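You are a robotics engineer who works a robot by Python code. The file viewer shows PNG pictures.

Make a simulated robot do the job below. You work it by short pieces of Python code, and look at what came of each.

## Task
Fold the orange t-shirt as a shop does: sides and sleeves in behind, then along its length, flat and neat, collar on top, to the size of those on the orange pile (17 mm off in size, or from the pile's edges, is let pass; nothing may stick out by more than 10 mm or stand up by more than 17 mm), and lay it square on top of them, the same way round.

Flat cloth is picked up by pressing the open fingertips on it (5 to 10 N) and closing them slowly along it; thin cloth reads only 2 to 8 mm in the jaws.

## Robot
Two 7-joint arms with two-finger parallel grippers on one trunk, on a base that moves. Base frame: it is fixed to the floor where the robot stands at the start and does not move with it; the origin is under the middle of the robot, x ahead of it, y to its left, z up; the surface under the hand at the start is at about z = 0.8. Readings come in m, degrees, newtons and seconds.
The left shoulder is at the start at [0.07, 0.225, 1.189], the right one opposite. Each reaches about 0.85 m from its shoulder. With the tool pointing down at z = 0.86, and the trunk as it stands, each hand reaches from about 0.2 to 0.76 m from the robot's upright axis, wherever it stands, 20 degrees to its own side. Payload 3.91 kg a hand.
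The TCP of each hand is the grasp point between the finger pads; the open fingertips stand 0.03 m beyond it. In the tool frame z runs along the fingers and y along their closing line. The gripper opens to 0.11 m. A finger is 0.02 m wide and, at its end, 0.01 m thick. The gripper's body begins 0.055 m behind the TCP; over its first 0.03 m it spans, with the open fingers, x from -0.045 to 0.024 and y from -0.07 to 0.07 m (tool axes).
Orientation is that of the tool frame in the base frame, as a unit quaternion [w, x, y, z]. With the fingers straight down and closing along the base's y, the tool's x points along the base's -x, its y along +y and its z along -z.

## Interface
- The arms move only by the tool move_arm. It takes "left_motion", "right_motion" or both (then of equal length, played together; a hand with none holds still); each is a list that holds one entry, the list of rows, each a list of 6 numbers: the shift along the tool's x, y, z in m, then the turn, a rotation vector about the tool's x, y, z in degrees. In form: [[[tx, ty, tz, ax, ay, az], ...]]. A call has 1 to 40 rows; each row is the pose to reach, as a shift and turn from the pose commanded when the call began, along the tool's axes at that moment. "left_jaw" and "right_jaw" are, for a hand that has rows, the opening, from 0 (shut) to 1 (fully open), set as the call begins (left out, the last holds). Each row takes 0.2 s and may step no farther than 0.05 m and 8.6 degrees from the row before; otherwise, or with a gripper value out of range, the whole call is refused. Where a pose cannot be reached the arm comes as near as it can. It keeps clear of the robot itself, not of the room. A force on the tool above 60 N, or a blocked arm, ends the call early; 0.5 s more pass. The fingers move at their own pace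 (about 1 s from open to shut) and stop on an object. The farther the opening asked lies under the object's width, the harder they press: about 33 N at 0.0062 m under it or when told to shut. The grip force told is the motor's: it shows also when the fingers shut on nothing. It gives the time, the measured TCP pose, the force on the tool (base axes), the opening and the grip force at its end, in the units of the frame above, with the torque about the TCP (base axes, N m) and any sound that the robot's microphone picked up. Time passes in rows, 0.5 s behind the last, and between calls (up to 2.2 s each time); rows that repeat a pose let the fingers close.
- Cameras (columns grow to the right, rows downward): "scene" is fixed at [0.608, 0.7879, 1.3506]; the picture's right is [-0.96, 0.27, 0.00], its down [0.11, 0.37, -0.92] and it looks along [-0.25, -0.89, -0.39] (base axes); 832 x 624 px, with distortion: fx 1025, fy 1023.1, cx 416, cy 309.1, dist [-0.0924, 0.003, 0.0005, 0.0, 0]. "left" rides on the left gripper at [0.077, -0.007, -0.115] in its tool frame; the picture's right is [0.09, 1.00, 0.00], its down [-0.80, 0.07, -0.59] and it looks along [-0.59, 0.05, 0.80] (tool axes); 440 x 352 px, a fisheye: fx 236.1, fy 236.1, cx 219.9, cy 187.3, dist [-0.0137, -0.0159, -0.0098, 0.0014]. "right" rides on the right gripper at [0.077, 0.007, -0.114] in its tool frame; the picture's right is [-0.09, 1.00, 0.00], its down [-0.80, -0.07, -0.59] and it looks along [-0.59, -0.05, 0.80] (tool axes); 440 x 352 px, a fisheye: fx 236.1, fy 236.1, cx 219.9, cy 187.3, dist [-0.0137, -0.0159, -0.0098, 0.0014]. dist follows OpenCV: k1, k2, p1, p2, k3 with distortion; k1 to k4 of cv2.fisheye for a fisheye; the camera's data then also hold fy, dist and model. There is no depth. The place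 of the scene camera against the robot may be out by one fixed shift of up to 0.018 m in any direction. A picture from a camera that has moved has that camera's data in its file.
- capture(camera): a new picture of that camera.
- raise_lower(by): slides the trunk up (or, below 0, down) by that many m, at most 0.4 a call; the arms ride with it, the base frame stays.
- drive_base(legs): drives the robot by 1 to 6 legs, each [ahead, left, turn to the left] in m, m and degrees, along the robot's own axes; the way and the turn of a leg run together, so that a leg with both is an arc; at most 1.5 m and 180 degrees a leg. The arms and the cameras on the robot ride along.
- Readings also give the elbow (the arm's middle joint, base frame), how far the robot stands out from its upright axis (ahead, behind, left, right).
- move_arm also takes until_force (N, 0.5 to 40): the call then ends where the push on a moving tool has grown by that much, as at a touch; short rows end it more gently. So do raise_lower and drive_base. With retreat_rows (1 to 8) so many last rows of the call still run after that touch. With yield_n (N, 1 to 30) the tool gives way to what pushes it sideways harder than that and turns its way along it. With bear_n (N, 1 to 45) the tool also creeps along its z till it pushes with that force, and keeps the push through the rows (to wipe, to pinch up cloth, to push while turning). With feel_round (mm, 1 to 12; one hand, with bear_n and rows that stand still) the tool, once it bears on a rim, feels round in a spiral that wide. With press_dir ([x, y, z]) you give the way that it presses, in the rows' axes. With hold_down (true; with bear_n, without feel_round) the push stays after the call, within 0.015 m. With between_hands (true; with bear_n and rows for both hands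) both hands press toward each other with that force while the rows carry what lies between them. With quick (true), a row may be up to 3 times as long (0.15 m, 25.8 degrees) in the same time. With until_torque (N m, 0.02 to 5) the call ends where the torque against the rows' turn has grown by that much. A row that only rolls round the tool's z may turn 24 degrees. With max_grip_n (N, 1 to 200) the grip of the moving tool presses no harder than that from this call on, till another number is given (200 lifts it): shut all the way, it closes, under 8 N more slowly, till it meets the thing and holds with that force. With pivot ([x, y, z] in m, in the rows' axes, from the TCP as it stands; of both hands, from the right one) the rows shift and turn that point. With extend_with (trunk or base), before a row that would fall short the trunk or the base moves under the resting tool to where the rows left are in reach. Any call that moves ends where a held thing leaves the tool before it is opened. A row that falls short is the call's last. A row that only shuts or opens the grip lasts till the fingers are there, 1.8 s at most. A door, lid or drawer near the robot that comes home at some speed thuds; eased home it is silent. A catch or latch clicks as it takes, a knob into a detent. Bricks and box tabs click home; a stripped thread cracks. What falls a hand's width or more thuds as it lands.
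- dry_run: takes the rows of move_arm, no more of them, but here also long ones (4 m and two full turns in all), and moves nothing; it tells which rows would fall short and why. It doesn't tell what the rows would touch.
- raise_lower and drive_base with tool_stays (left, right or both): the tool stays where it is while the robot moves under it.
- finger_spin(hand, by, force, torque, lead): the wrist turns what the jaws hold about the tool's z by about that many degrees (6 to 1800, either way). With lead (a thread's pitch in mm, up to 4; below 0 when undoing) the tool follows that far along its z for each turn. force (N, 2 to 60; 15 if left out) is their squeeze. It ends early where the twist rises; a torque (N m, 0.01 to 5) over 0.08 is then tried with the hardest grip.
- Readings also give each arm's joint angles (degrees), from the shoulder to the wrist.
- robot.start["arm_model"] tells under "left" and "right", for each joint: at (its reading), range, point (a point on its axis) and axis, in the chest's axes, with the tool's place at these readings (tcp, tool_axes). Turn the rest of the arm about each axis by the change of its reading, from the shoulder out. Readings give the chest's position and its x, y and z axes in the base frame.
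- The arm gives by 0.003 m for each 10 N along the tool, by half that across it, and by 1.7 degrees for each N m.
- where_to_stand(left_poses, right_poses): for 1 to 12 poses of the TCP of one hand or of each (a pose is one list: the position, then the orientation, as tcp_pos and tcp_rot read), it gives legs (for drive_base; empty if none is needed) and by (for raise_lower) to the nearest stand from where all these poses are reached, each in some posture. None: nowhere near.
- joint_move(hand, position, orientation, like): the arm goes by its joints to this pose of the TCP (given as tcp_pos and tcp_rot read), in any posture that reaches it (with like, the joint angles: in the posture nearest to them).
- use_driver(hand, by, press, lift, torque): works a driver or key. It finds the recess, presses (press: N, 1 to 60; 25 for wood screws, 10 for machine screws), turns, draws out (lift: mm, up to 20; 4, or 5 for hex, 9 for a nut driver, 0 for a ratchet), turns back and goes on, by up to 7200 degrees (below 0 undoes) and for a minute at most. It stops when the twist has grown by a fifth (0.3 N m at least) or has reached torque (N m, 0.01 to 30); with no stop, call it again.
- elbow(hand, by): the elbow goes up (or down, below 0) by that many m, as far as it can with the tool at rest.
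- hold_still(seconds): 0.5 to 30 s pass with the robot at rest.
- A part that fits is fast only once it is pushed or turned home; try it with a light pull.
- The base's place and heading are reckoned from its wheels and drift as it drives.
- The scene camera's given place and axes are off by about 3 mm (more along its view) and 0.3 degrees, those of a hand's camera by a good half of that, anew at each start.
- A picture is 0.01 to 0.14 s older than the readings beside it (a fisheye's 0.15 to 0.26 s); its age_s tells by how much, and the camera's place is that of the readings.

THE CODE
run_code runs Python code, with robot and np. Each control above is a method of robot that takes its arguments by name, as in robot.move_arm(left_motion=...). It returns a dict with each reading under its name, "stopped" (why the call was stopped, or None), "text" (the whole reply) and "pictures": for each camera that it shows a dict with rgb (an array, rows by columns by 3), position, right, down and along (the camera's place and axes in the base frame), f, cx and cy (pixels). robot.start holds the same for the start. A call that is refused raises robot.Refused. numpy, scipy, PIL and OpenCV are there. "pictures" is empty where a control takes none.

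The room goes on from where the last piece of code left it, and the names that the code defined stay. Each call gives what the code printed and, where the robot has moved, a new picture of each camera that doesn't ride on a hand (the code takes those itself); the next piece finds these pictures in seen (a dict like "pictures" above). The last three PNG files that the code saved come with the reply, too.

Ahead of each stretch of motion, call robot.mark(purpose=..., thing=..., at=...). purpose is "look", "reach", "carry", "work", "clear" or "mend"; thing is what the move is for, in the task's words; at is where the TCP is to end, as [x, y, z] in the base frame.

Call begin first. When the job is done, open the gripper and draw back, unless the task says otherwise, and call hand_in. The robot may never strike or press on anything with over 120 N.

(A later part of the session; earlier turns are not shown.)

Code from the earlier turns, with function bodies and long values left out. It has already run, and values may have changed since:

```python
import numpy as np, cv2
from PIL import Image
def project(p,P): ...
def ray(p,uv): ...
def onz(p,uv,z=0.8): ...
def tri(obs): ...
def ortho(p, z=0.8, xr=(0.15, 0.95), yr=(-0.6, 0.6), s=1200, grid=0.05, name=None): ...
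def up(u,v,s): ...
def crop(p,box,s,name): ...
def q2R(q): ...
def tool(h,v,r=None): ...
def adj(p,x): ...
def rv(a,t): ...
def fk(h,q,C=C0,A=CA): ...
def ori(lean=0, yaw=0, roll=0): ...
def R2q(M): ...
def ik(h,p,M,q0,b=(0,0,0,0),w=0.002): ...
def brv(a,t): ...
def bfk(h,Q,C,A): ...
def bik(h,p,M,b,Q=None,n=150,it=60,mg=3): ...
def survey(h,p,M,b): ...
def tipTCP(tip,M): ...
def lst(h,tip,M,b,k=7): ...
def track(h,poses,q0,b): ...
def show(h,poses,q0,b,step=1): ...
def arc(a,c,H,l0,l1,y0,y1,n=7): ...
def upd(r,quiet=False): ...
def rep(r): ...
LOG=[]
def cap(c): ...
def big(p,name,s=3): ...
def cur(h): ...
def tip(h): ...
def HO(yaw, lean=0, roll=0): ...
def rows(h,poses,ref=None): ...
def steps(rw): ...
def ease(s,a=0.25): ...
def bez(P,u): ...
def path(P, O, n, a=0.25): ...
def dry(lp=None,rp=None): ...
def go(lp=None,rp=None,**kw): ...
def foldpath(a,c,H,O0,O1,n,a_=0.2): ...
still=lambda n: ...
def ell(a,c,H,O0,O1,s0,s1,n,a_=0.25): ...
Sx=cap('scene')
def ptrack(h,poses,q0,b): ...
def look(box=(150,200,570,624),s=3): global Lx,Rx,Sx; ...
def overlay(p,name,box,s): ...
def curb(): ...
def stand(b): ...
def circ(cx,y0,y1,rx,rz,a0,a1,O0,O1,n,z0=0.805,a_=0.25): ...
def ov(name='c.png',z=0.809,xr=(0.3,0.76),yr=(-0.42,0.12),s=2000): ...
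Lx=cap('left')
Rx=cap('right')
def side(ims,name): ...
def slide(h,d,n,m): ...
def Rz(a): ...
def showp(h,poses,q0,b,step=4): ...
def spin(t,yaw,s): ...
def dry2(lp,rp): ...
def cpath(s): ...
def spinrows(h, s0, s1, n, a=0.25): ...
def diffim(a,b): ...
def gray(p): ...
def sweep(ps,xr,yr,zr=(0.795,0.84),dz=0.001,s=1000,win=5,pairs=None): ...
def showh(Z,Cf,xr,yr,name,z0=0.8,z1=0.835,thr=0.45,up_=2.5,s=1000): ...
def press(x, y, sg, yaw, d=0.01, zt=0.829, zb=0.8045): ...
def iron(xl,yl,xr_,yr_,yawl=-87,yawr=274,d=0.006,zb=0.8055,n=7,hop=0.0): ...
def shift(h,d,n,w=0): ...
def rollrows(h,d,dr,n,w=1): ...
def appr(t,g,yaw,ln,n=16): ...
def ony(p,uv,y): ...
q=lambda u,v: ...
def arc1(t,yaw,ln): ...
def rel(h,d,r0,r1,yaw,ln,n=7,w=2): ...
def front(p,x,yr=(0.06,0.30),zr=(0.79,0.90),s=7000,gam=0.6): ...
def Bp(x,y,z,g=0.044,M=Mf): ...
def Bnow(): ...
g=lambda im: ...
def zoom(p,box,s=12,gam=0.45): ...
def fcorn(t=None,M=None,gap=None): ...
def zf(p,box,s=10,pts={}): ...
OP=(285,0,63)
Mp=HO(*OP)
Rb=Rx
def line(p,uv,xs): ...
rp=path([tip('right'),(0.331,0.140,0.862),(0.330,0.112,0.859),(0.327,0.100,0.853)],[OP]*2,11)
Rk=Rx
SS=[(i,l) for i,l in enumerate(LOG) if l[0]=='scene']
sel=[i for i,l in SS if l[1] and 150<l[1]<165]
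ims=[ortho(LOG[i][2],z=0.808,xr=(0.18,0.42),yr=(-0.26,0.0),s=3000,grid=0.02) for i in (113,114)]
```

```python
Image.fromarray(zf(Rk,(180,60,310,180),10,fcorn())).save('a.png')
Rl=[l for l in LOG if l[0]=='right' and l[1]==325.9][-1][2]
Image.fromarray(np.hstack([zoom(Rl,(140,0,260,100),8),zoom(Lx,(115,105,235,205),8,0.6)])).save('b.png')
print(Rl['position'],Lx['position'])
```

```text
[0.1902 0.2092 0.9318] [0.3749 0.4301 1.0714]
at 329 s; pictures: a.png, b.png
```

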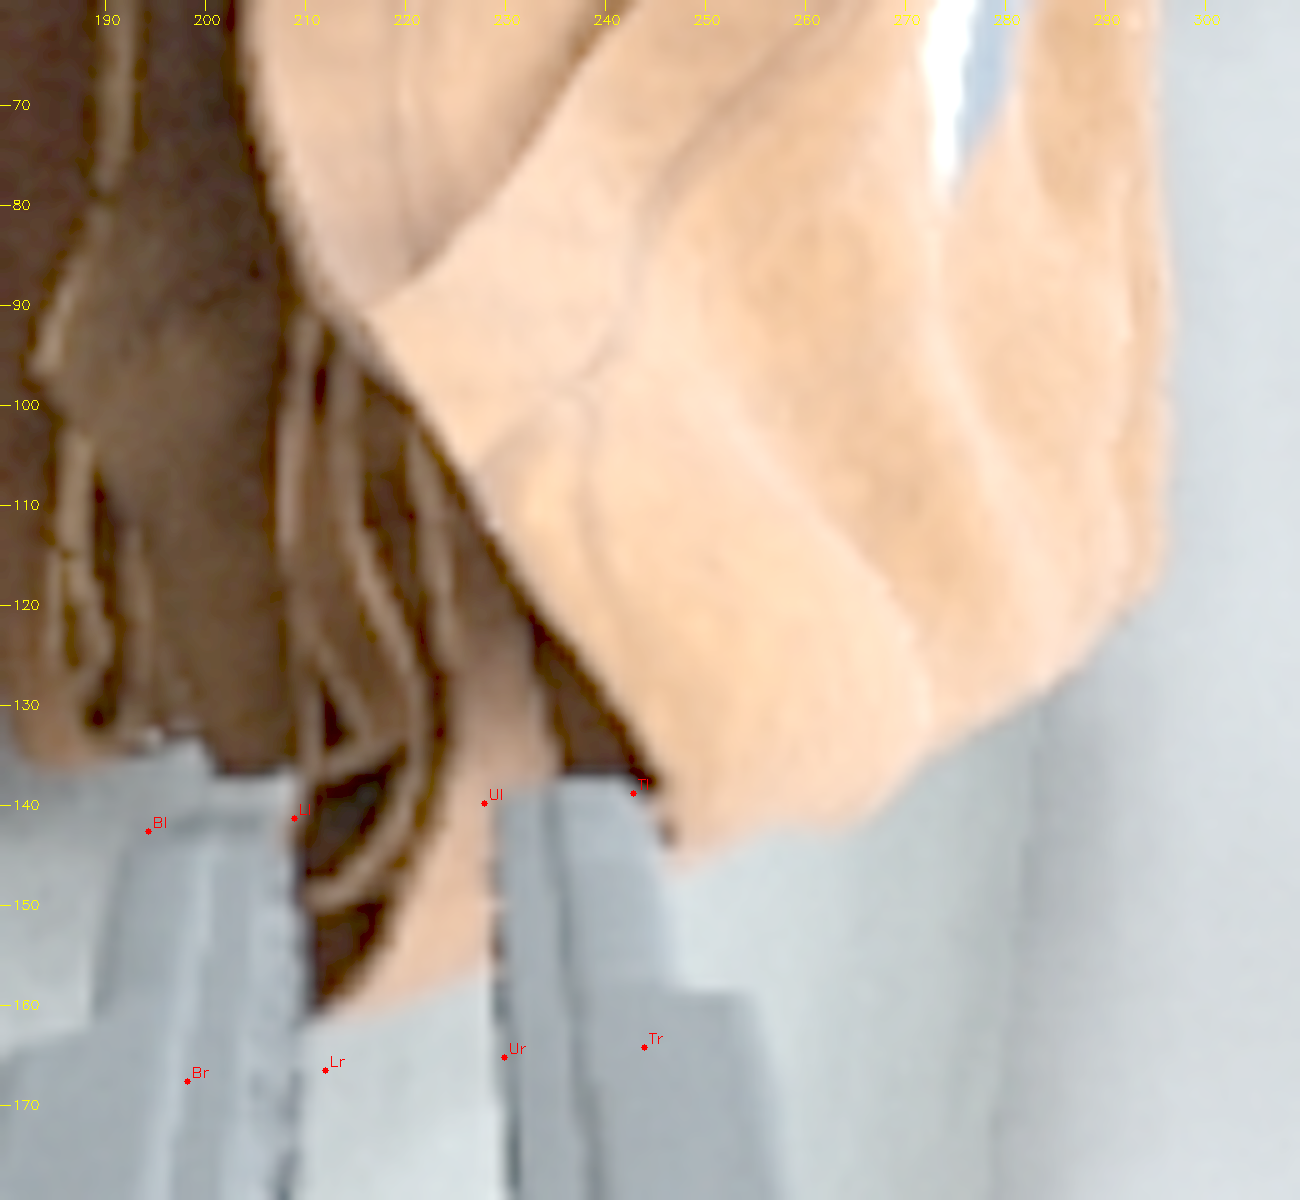

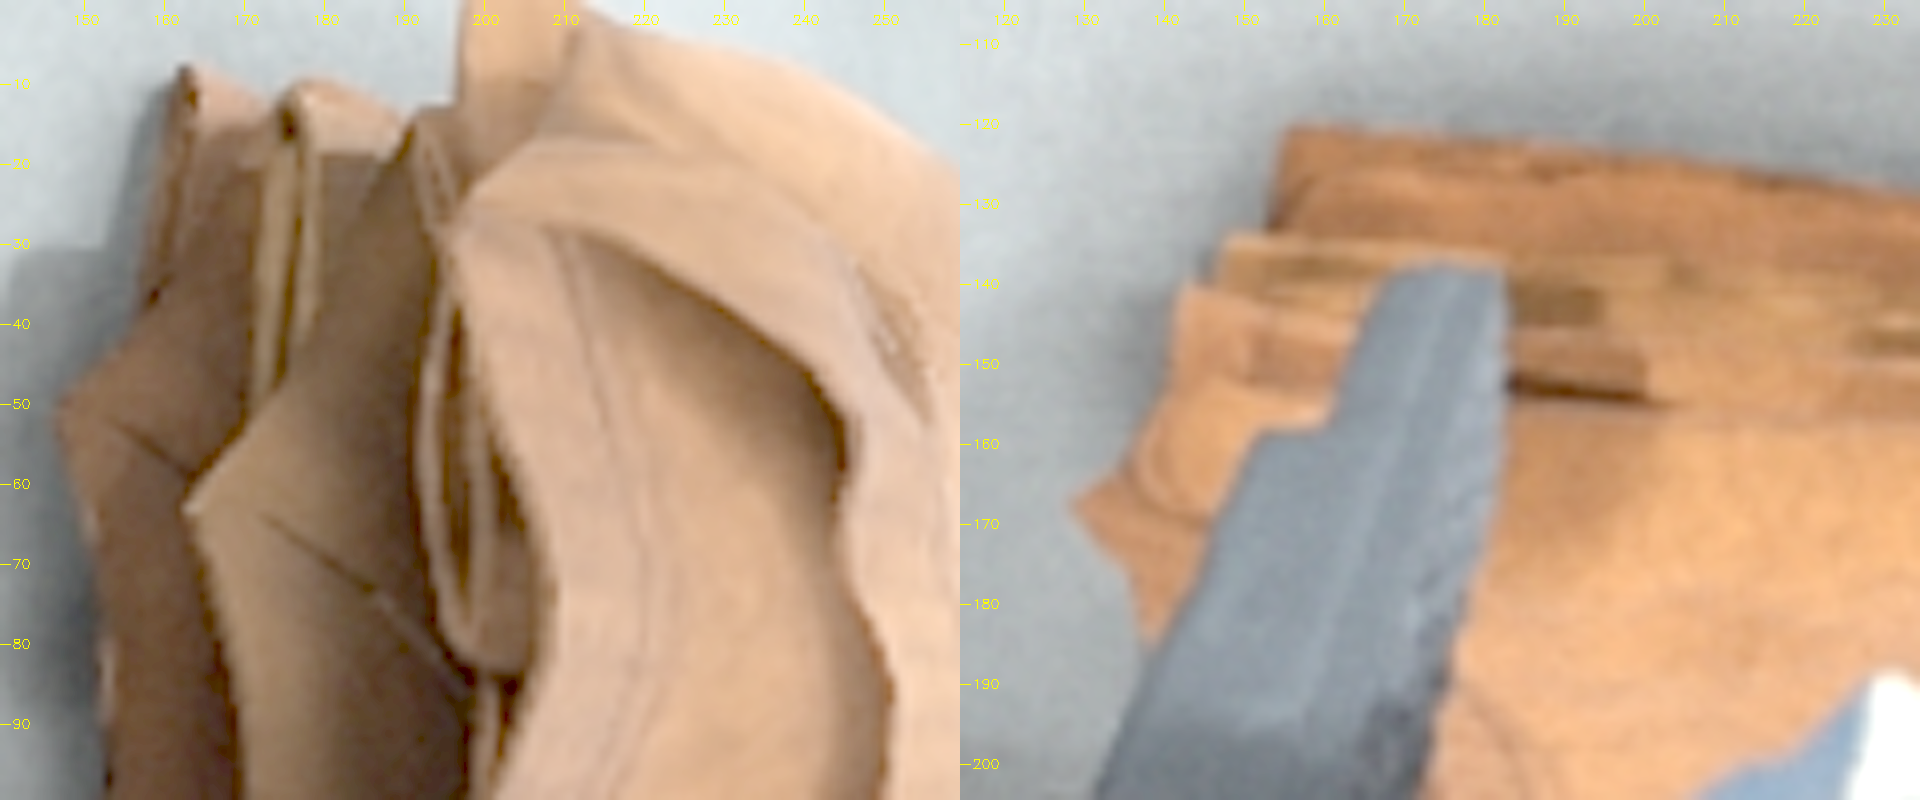

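```python
rp=path([tip('right'),(0.312,0.098,0.851),(0.308,0.106,0.858),(0.316,0.112,0.864)],[OP]*2,7)
robot.mark(purpose='reach',thing='orange t-shirt (right shoulder)',at=(rp[-1][0]-0.03*Mp[:,2]).round(3).tolist())
go(None,rp,right_jaw=0.2)
look(box=(230,430,630,624),s=3)
Rm=Rx
Image.fromarray(zf(Rm,(170,60,300,180),10,fcorn())).save('c.png')
```

```text
t 330.8 stopped None base [-0.0213, 0.2411, -0.1] chest [-0.0002, 0.2401, 1.331] out [0.47, 0.26, 0.47, 0.41]
  l tip [0.3997, 0.3349, 0.9398] z [0.09, -0.13, -0.99] x [-0.04, 0.99, -0.14] F [1.3, 0.3, 0.2] gap 0.0493 grip 0.0 q [95.3, 37.6, -115.6, 116.6, -58.9, -10.5, 78.5] el [0.296, 0.633, 1.344]
  r tip [0.3164, 0.1123, 0.8637] z [0.86, 0.23, -0.46] x [-0.26, 0.97, 0.0] F [0.0, -1.9, -2.0] gap 0.0218 grip 0.1 q [-51.0, 23.3, -23.2, 118.8, 17.3, -0.6, 93.3] el [-0.159, -0.096, 1.14]
  extra {"right joints allow a turn about the tool's z of": [90.0, -290.0], 'stops so far': 2}
at 331 s; pictures: scene, a.png, b.png, c.png
```

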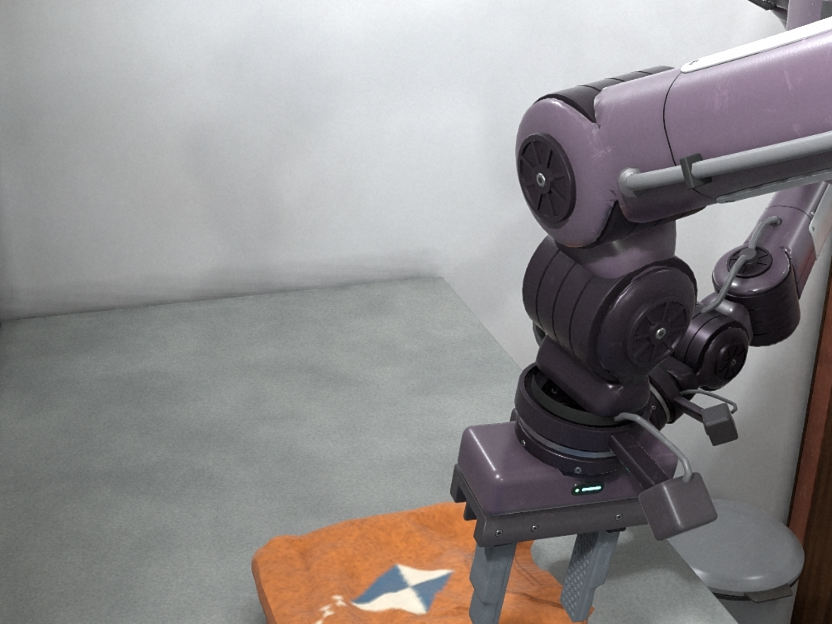

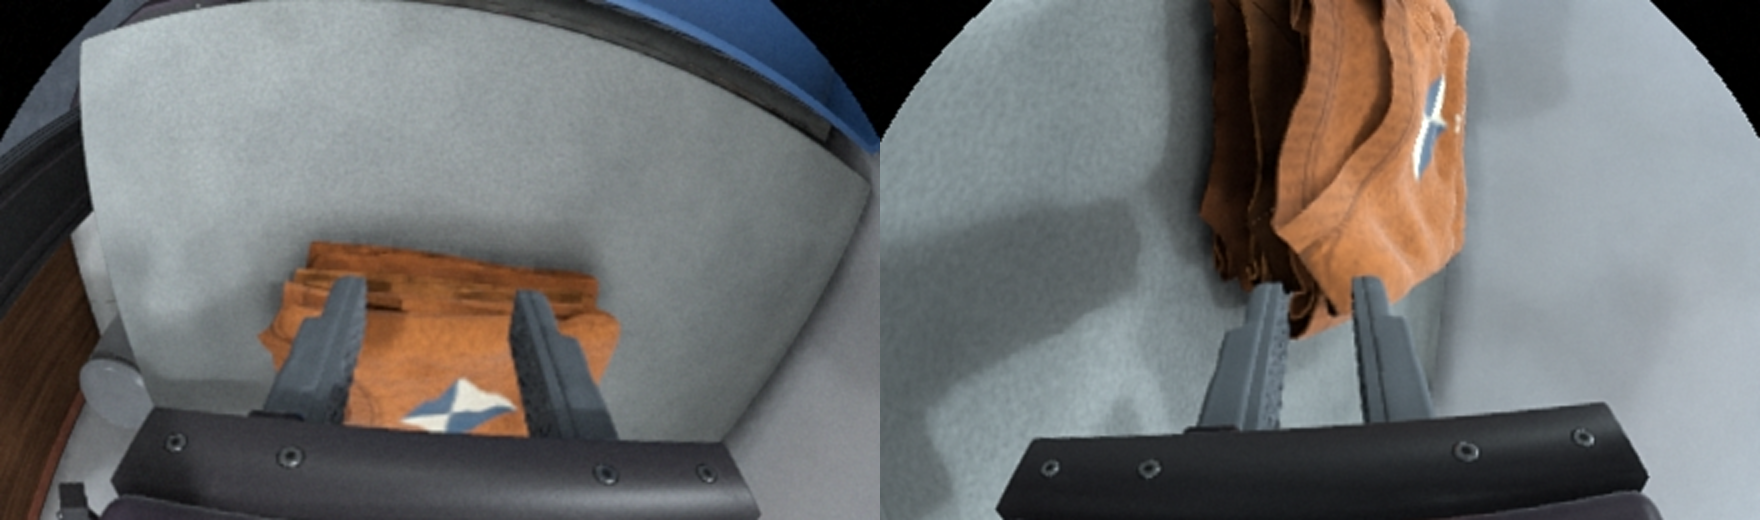

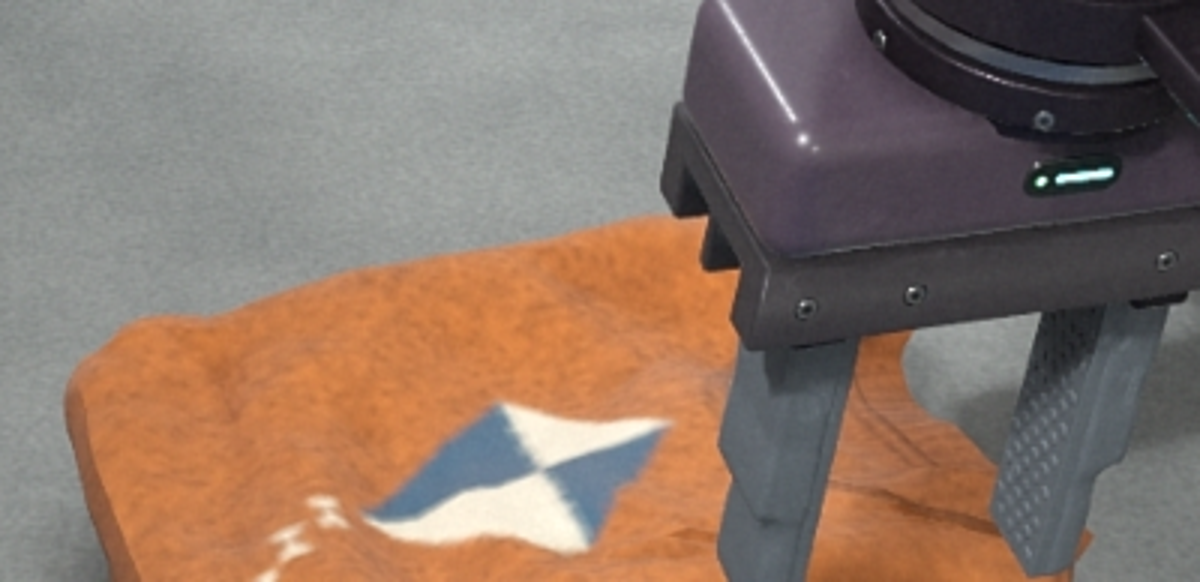

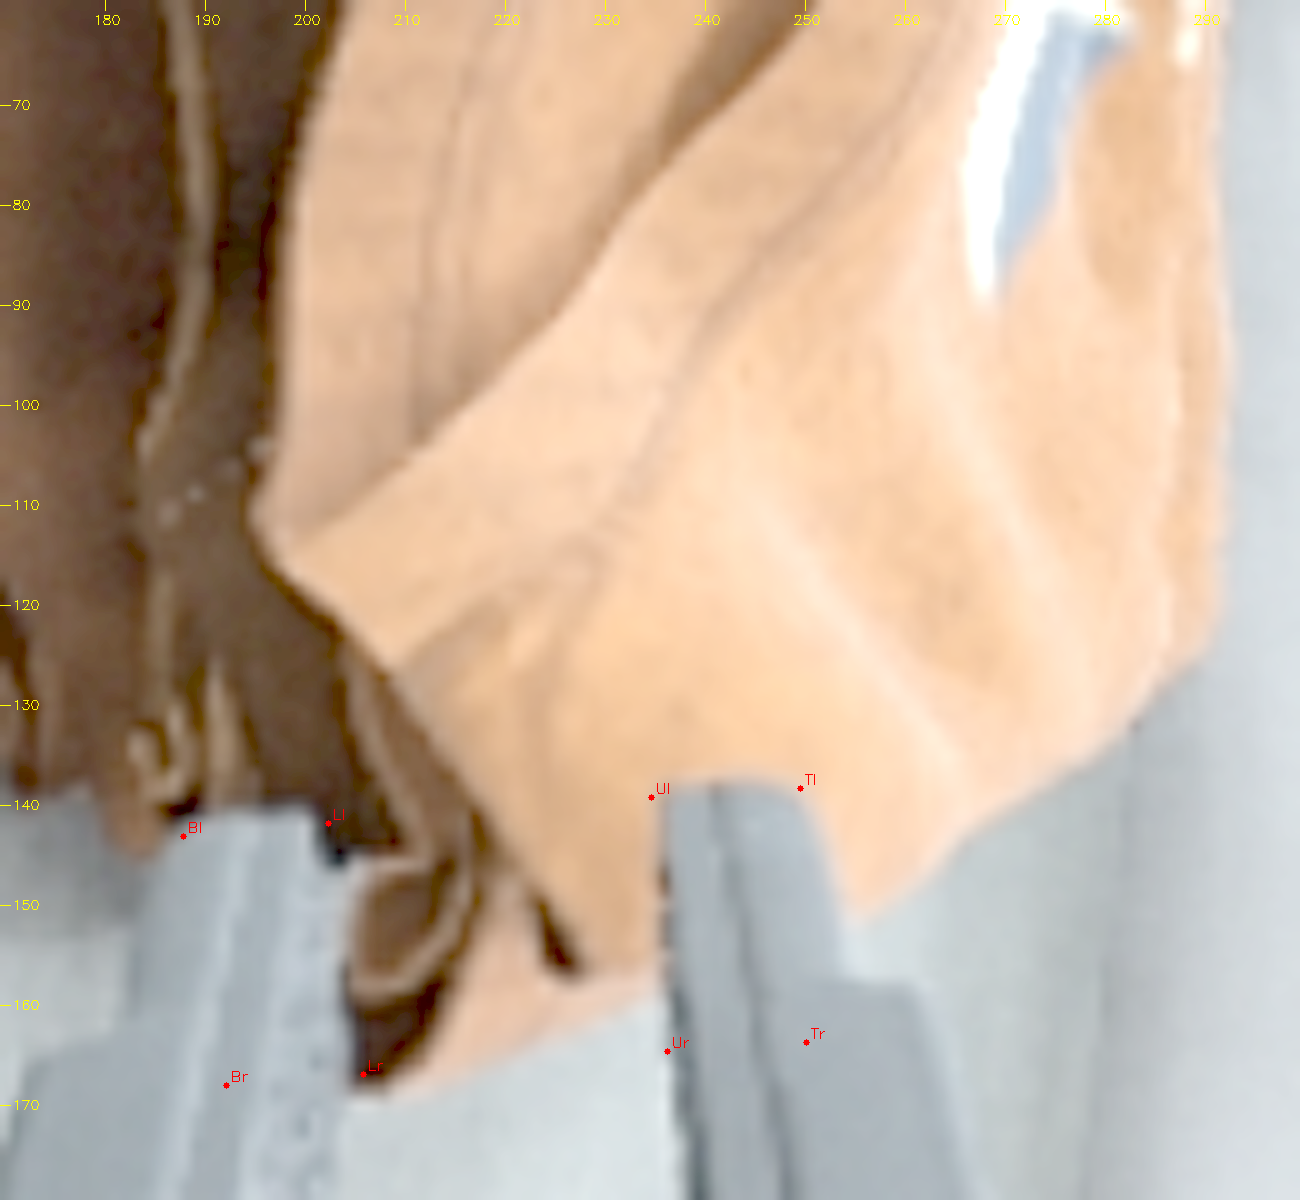

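```python
for nm,uv in dict(corner=(227,157),tip=(195,112),edge=(215,136),fold=(205,169),piletip=(183,108)).items(): print(nm,line(Rm,uv,(0.305,0.315,0.325,0.335,0.345)))
print(project(Rm,np.array([[0.3164,0.134,0.8232],[0.319,0.1438,0.8034]])))
print(tri([(Rm,(183,108)),(Rk,(183,96))]))
Image.fromarray(np.vstack([g(front(p,0.33,yr=(0.06,0.24),zr=(0.795,0.895),s=7000,gam=0.9)) for p in (Rb,Rm)])).save('c.png')
```

```text
corner [[0.305, 0.1143, 0.8748], [0.315, 0.1111, 0.87], [0.325, 0.108, 0.8653], [0.335, 0.1049, 0.8605], [0.345, 0.1017, 0.8557]]
tip [[0.305, 0.1411, 0.8505], [0.315, 0.1401, 0.8438], [0.325, 0.139, 0.8372], [0.335, 0.1379, 0.8305], [0.345, 0.1369, 0.8239]]
edge [[0.305, 0.1267, 0.8658], [0.315, 0.1245, 0.8603], [0.325, 0.1223, 0.8549], [0.335, 0.1201, 0.8494], [0.345, 0.118, 0.8439]]
fold [[0.305, 0.1033, 0.8588], [0.315, 0.0993, 0.8528], [0.325, 0.0953, 0.8468], [0.335, 0.0913, 0.8408], [0.345, 0.0873, 0.8348]]
piletip [[0.305, 0.1434, 0.8408], [0.315, 0.1425, 0.8334], [0.325, 0.1417, 0.826], [0.335, 0.1408, 0.8186], [0.345, 0.1399, 0.8112]]
[[173.33141323 118.62288408]
 [156.38079364 105.43242591]]
(array([0.3638492 , 0.13836134, 0.79602085]), [0.001, 0.001])
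at 331 s; pictures: c.png
```

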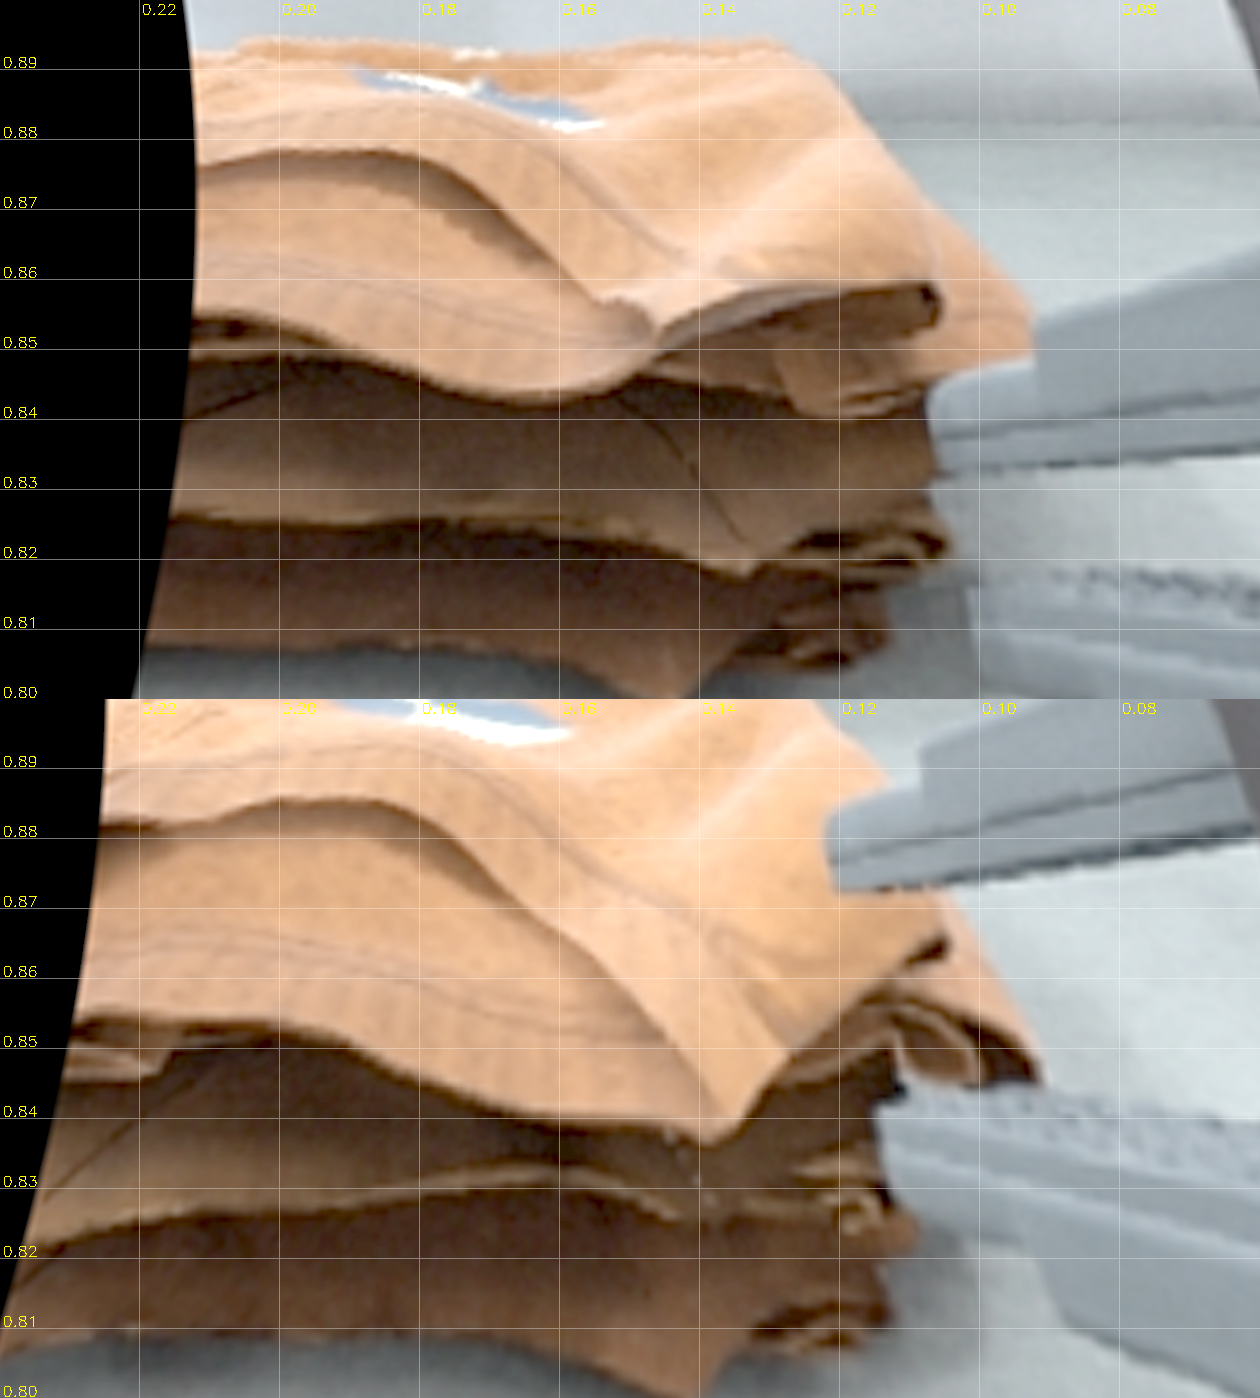

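```python
ims=[g(ortho(p,z=0.826,xr=(0.29,0.57),yr=(0.19,0.31),s=3600,grid=0.02)) for p in (LOG[156][2],LOG[159][2],LOG[189][2],Lx)]
Image.fromarray(np.hstack(ims)).save('a.png')
print([LOG[i][2]['position'] for i in (156,159,189)])
Image.fromarray(np.vstack([cv2.resize(p['rgb'][490:624,230:630],None,fx=3.5,fy=3.5,interpolation=cv2.INTER_CUBIC) for p in (LOG[152][2],LOG[191][2],Sx)])).save('b.png')
```

```text
[array([0.2233, 0.3214, 1.1917]), array([0.2333, 0.3278, 1.1362]), array([0.3751, 0.4301, 1.0717])]
at 331 s; pictures: a.png, b.png
```

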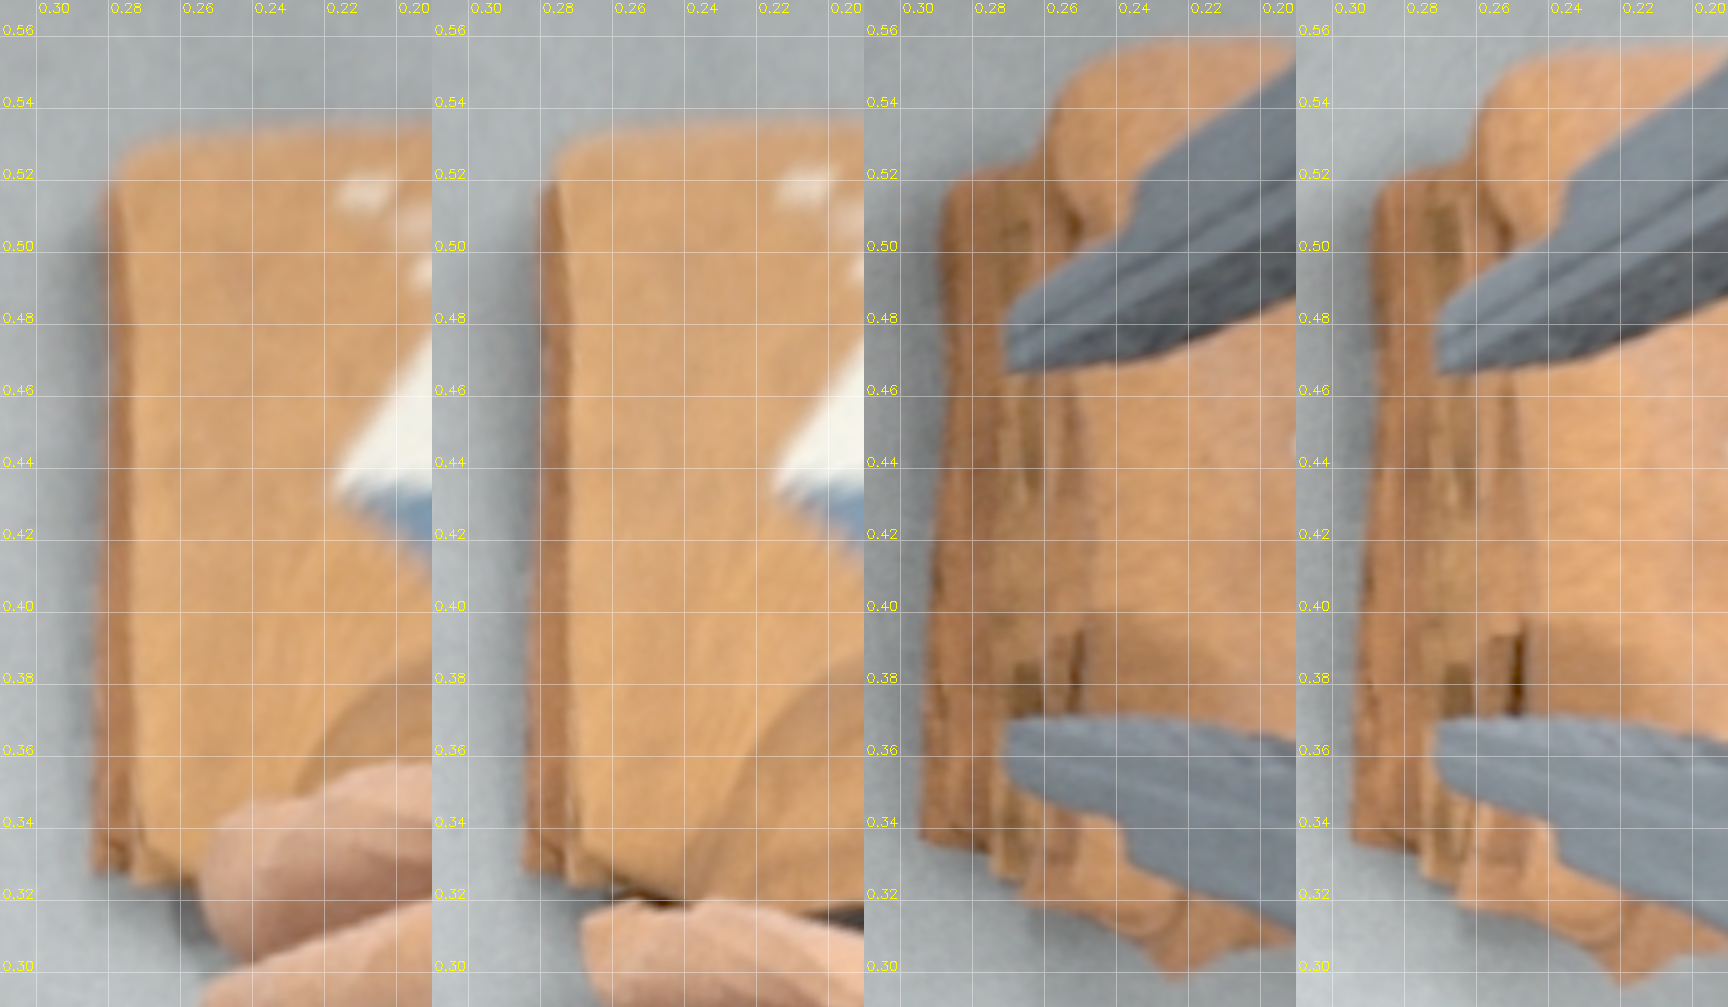

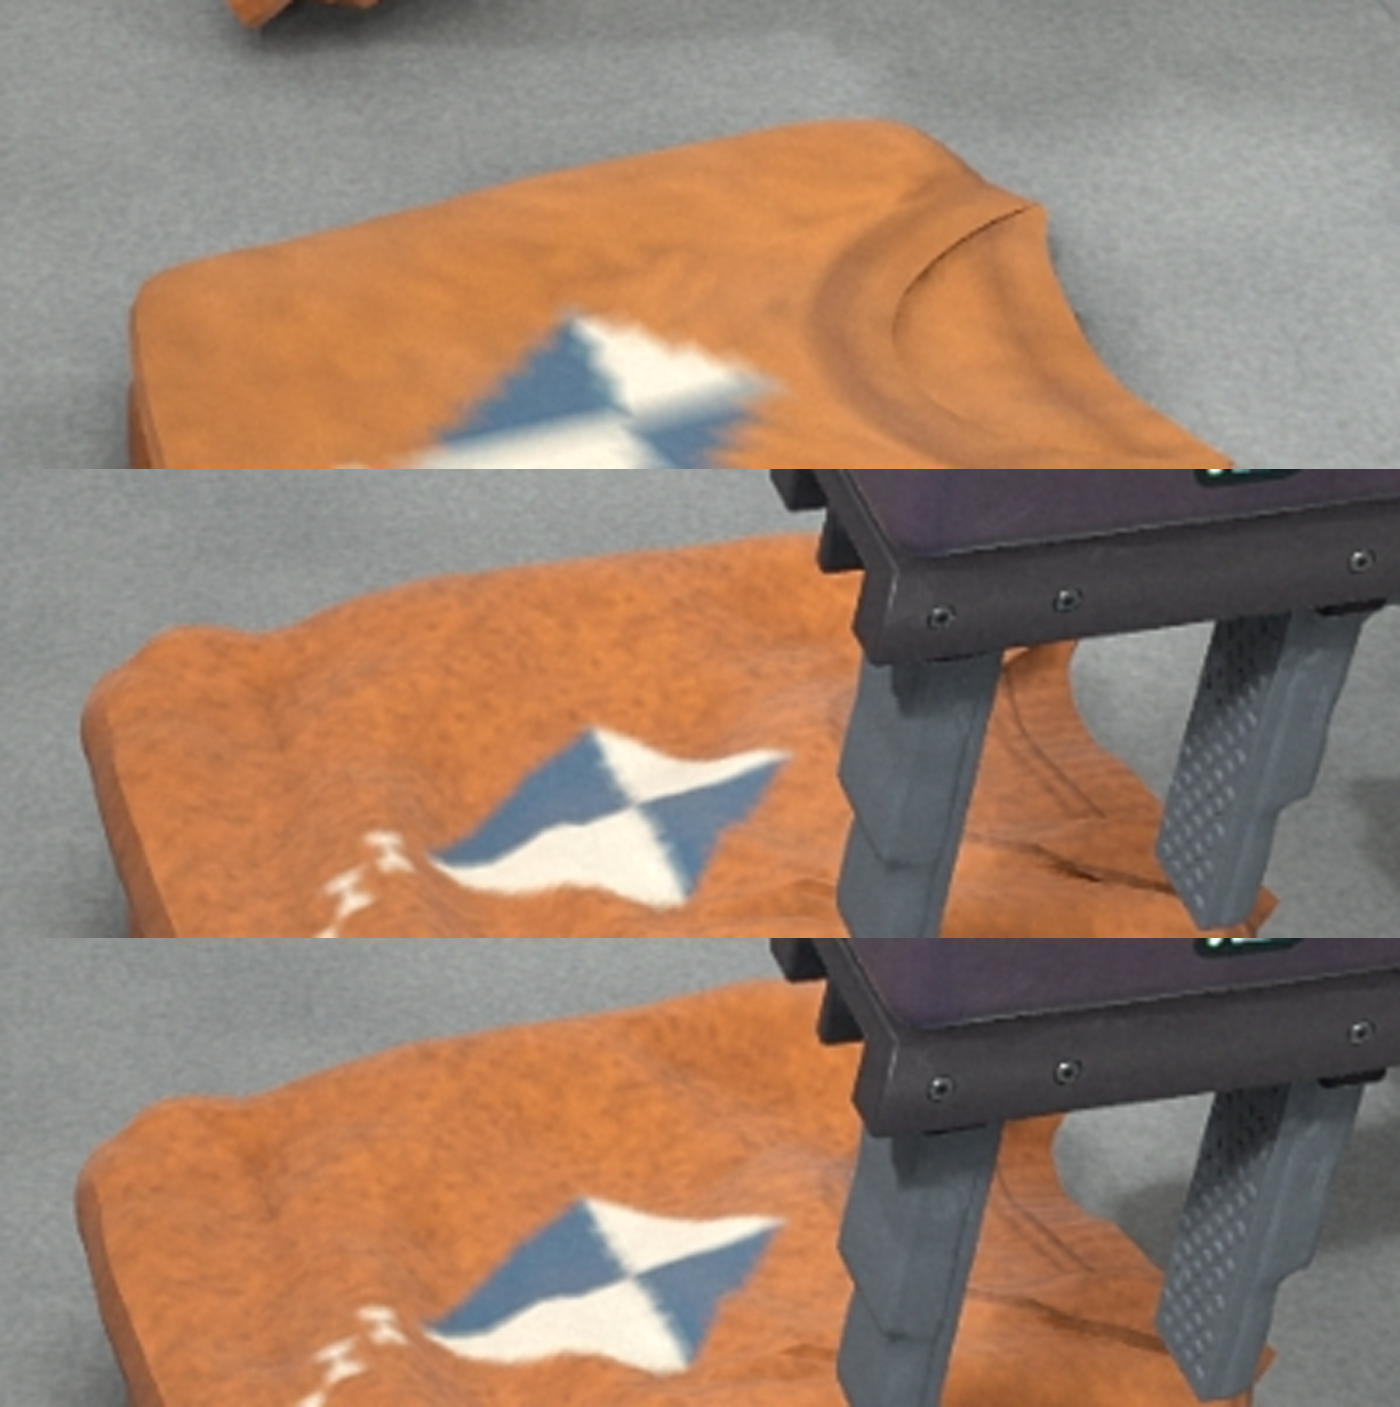

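```python
rp=path([tip('right'),(0.325,0.111,0.860),(0.339,0.1115,0.8595)],[OP]*2,5)
robot.mark(purpose='reach',thing='orange t-shirt (right shoulder)',at=(rp[-1][0]-0.03*Mp[:,2]).round(3).tolist())
go(None,rp)
Rn=cap('right')
r=upd(robot.move_arm(right_motion=still(1),right_jaw=0.0))
look(box=(230,430,630,624),s=3)
L0=Lx
Image.fromarray(np.hstack([zf(p,(170,80,285,190),8,{}) for p in (Rn,Rx)])).save('c.png')
```

```text
t 332.3 stopped None base [-0.0213, 0.2411, -0.1] chest [-0.0001, 0.2401, 1.331] out [0.47, 0.26, 0.47, 0.4]
  l tip [0.3996, 0.3349, 0.9398] z [0.09, -0.13, -0.99] x [-0.04, 0.99, -0.14] F [1.4, 0.3, 0.2] gap 0.0493 grip 0.0 q [95.3, 37.6, -115.6, 116.7, -58.9, -10.5, 78.5] el [0.296, 0.633, 1.344]
  r tip [0.339, 0.1115, 0.8598] z [0.86, 0.23, -0.45] x [-0.26, 0.97, -0.0] F [0.8, -1.0, -1.3] gap 0.0218 grip 0.1 q [-47.0, 22.4, -22.6, 116.9, 15.9, -2.2, 94.1] el [-0.146, -0.092, 1.125]
  extra {"right joints allow a turn about the tool's z of": [90.0, -290.0], 'stops so far': 2}
t 333.7 stopped None base [-0.0213, 0.2411, -0.1] chest [-0.0001, 0.24, 1.331] out [0.47, 0.26, 0.47, 0.41]
  l tip [0.3997, 0.3348, 0.9398] z [0.09, -0.13, -0.99] x [-0.04, 0.99, -0.14] F [1.4, 0.4, 0.2] gap 0.0493 grip 0.0 q [95.3, 37.6, -115.6, 116.7, -58.9, -10.5, 78.5] el [0.296, 0.633, 1.344]
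  r tip [0.3388, 0.1114, 0.8592] z [0.86, 0.24, -0.46] x [-0.27, 0.96, -0.0] F [2.1, -0.2, -0.9] gap 0.0022 grip 33.1 q [-47.0, 22.8, -22.4, 117.0, 15.4, -2.6, 94.3] el [-0.145, -0.094, 1.125]
  extra {'left_mean force': [1.38, 0.31, 0.18], 'right_mean force': [1.05, -0.4, -1.23], "right joints allow a turn about the tool's z of": [90.0, -290.0], 'stops so far': 2}
at 334 s; pictures: scene, a.png, b.png, c.png
```

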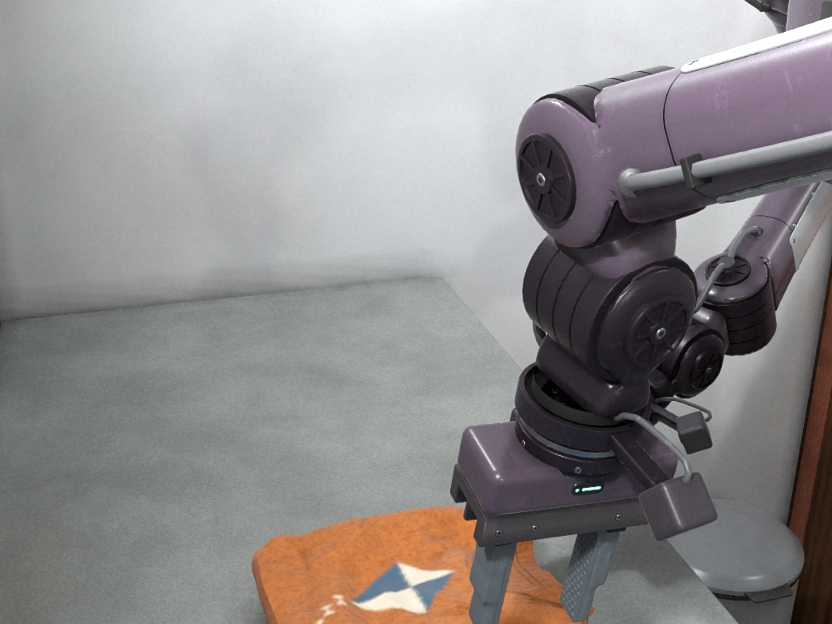

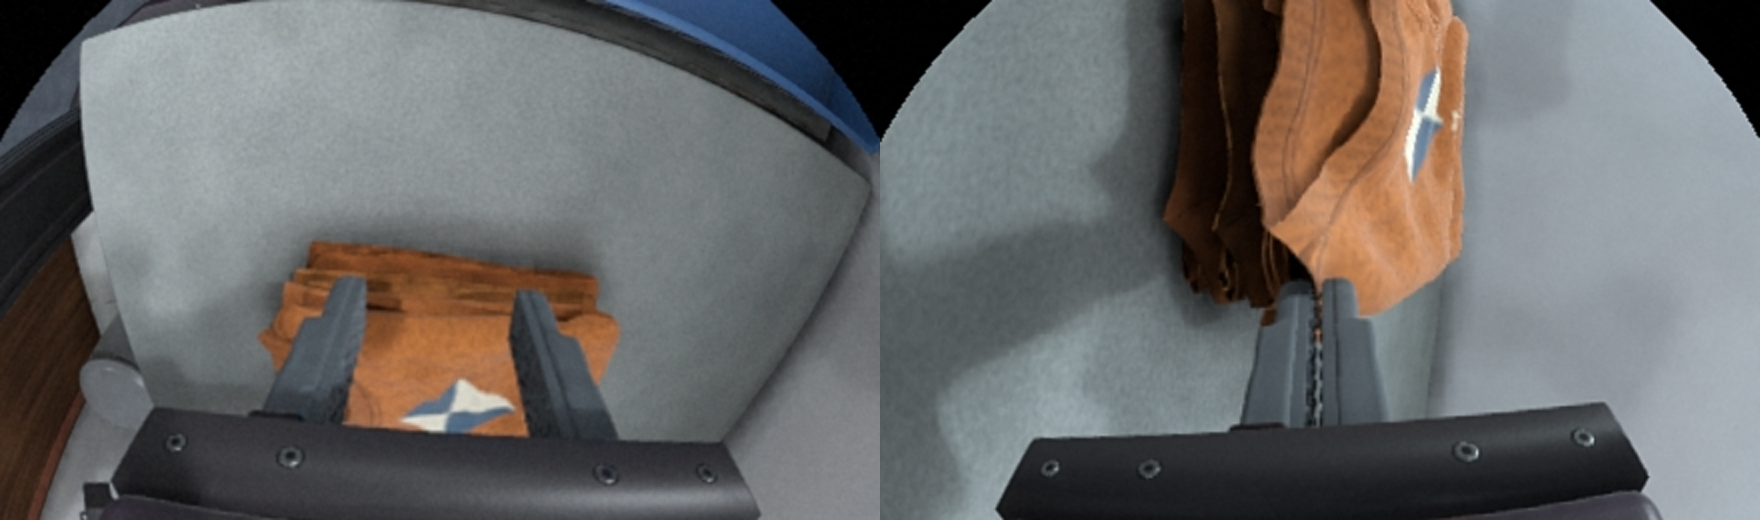

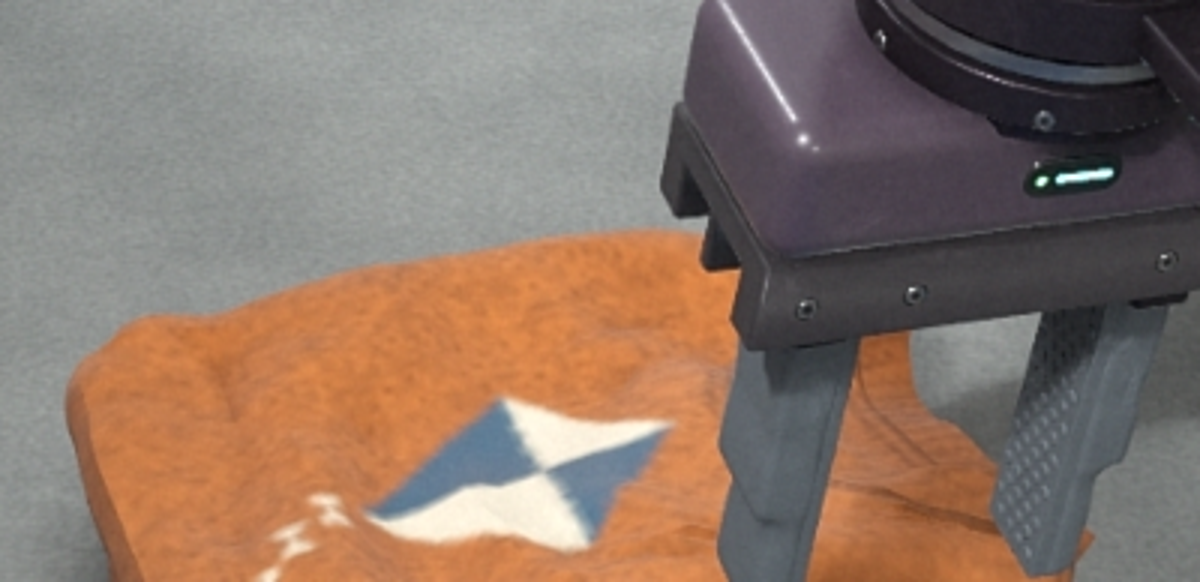

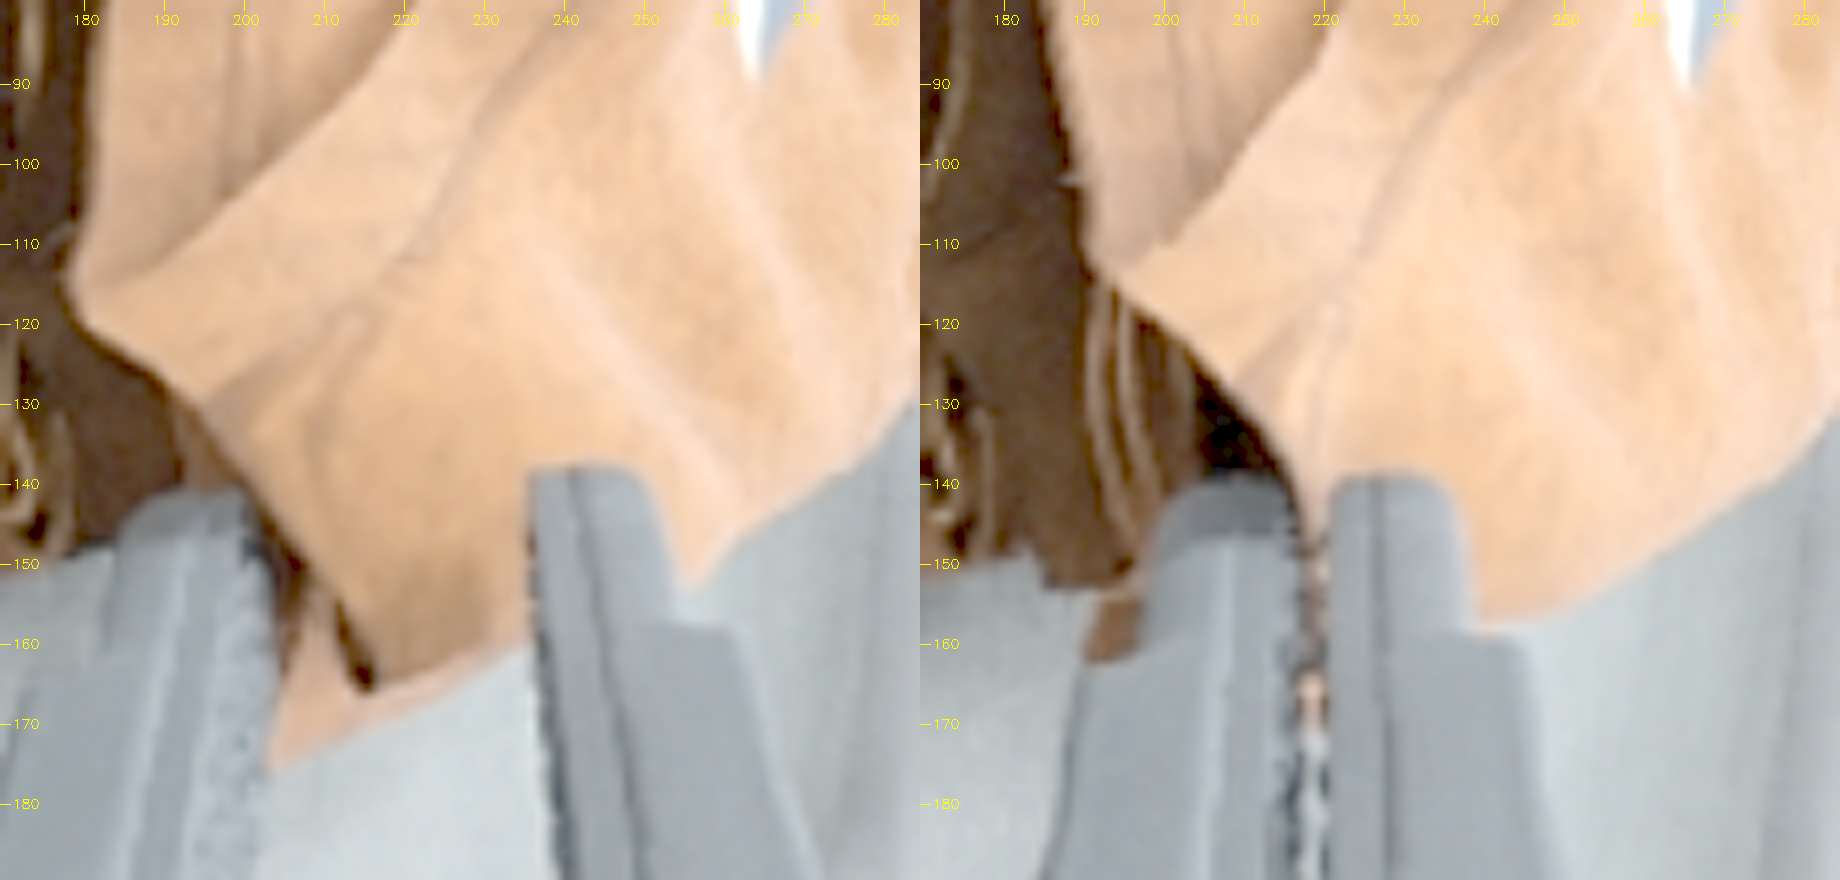

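```python
rp=path([tip('right'),(0.338,0.107,0.866),(0.336,0.097,0.862)],[OP]*2,7)
robot.mark(purpose='work',thing='orange t-shirt: pull the right shoulder flat',at=(rp[-1][0]-0.03*Mp[:,2]).round(3).tolist())
go(None,rp)
look(box=(230,430,630,624),s=3)
Image.fromarray(np.hstack([g(ortho(p,z=0.853,xr=(0.29,0.42),yr=(0.17,0.31),s=5500,grid=0.01)) for p in (L0,Lx)])).save('c.png')
```

```text
t 335.5 stopped None base [-0.0213, 0.2411, -0.1] chest [-0.0001, 0.2401, 1.331] out [0.47, 0.26, 0.47, 0.41]
  l tip [0.3996, 0.3349, 0.9398] z [0.09, -0.13, -0.99] x [-0.04, 0.99, -0.14] F [1.4, 0.3, 0.2] gap 0.0493 grip 0.1 q [95.3, 37.6, -115.6, 116.7, -58.9, -10.5, 78.5] el [0.296, 0.633, 1.344]
  r tip [0.3359, 0.0969, 0.8626] z [0.86, 0.23, -0.45] x [-0.26, 0.97, -0.0] F [1.1, 0.6, 0.0] gap 0.0022 grip 32.7 q [-48.8, 24.2, -20.4, 117.8, 15.0, -1.3, 96.2] el [-0.149, -0.101, 1.133]
  extra {"right joints allow a turn about the tool's z of": [90.0, -290.0], 'stops so far': 2}
at 336 s; pictures: scene, a.png, b.png, c.png
```

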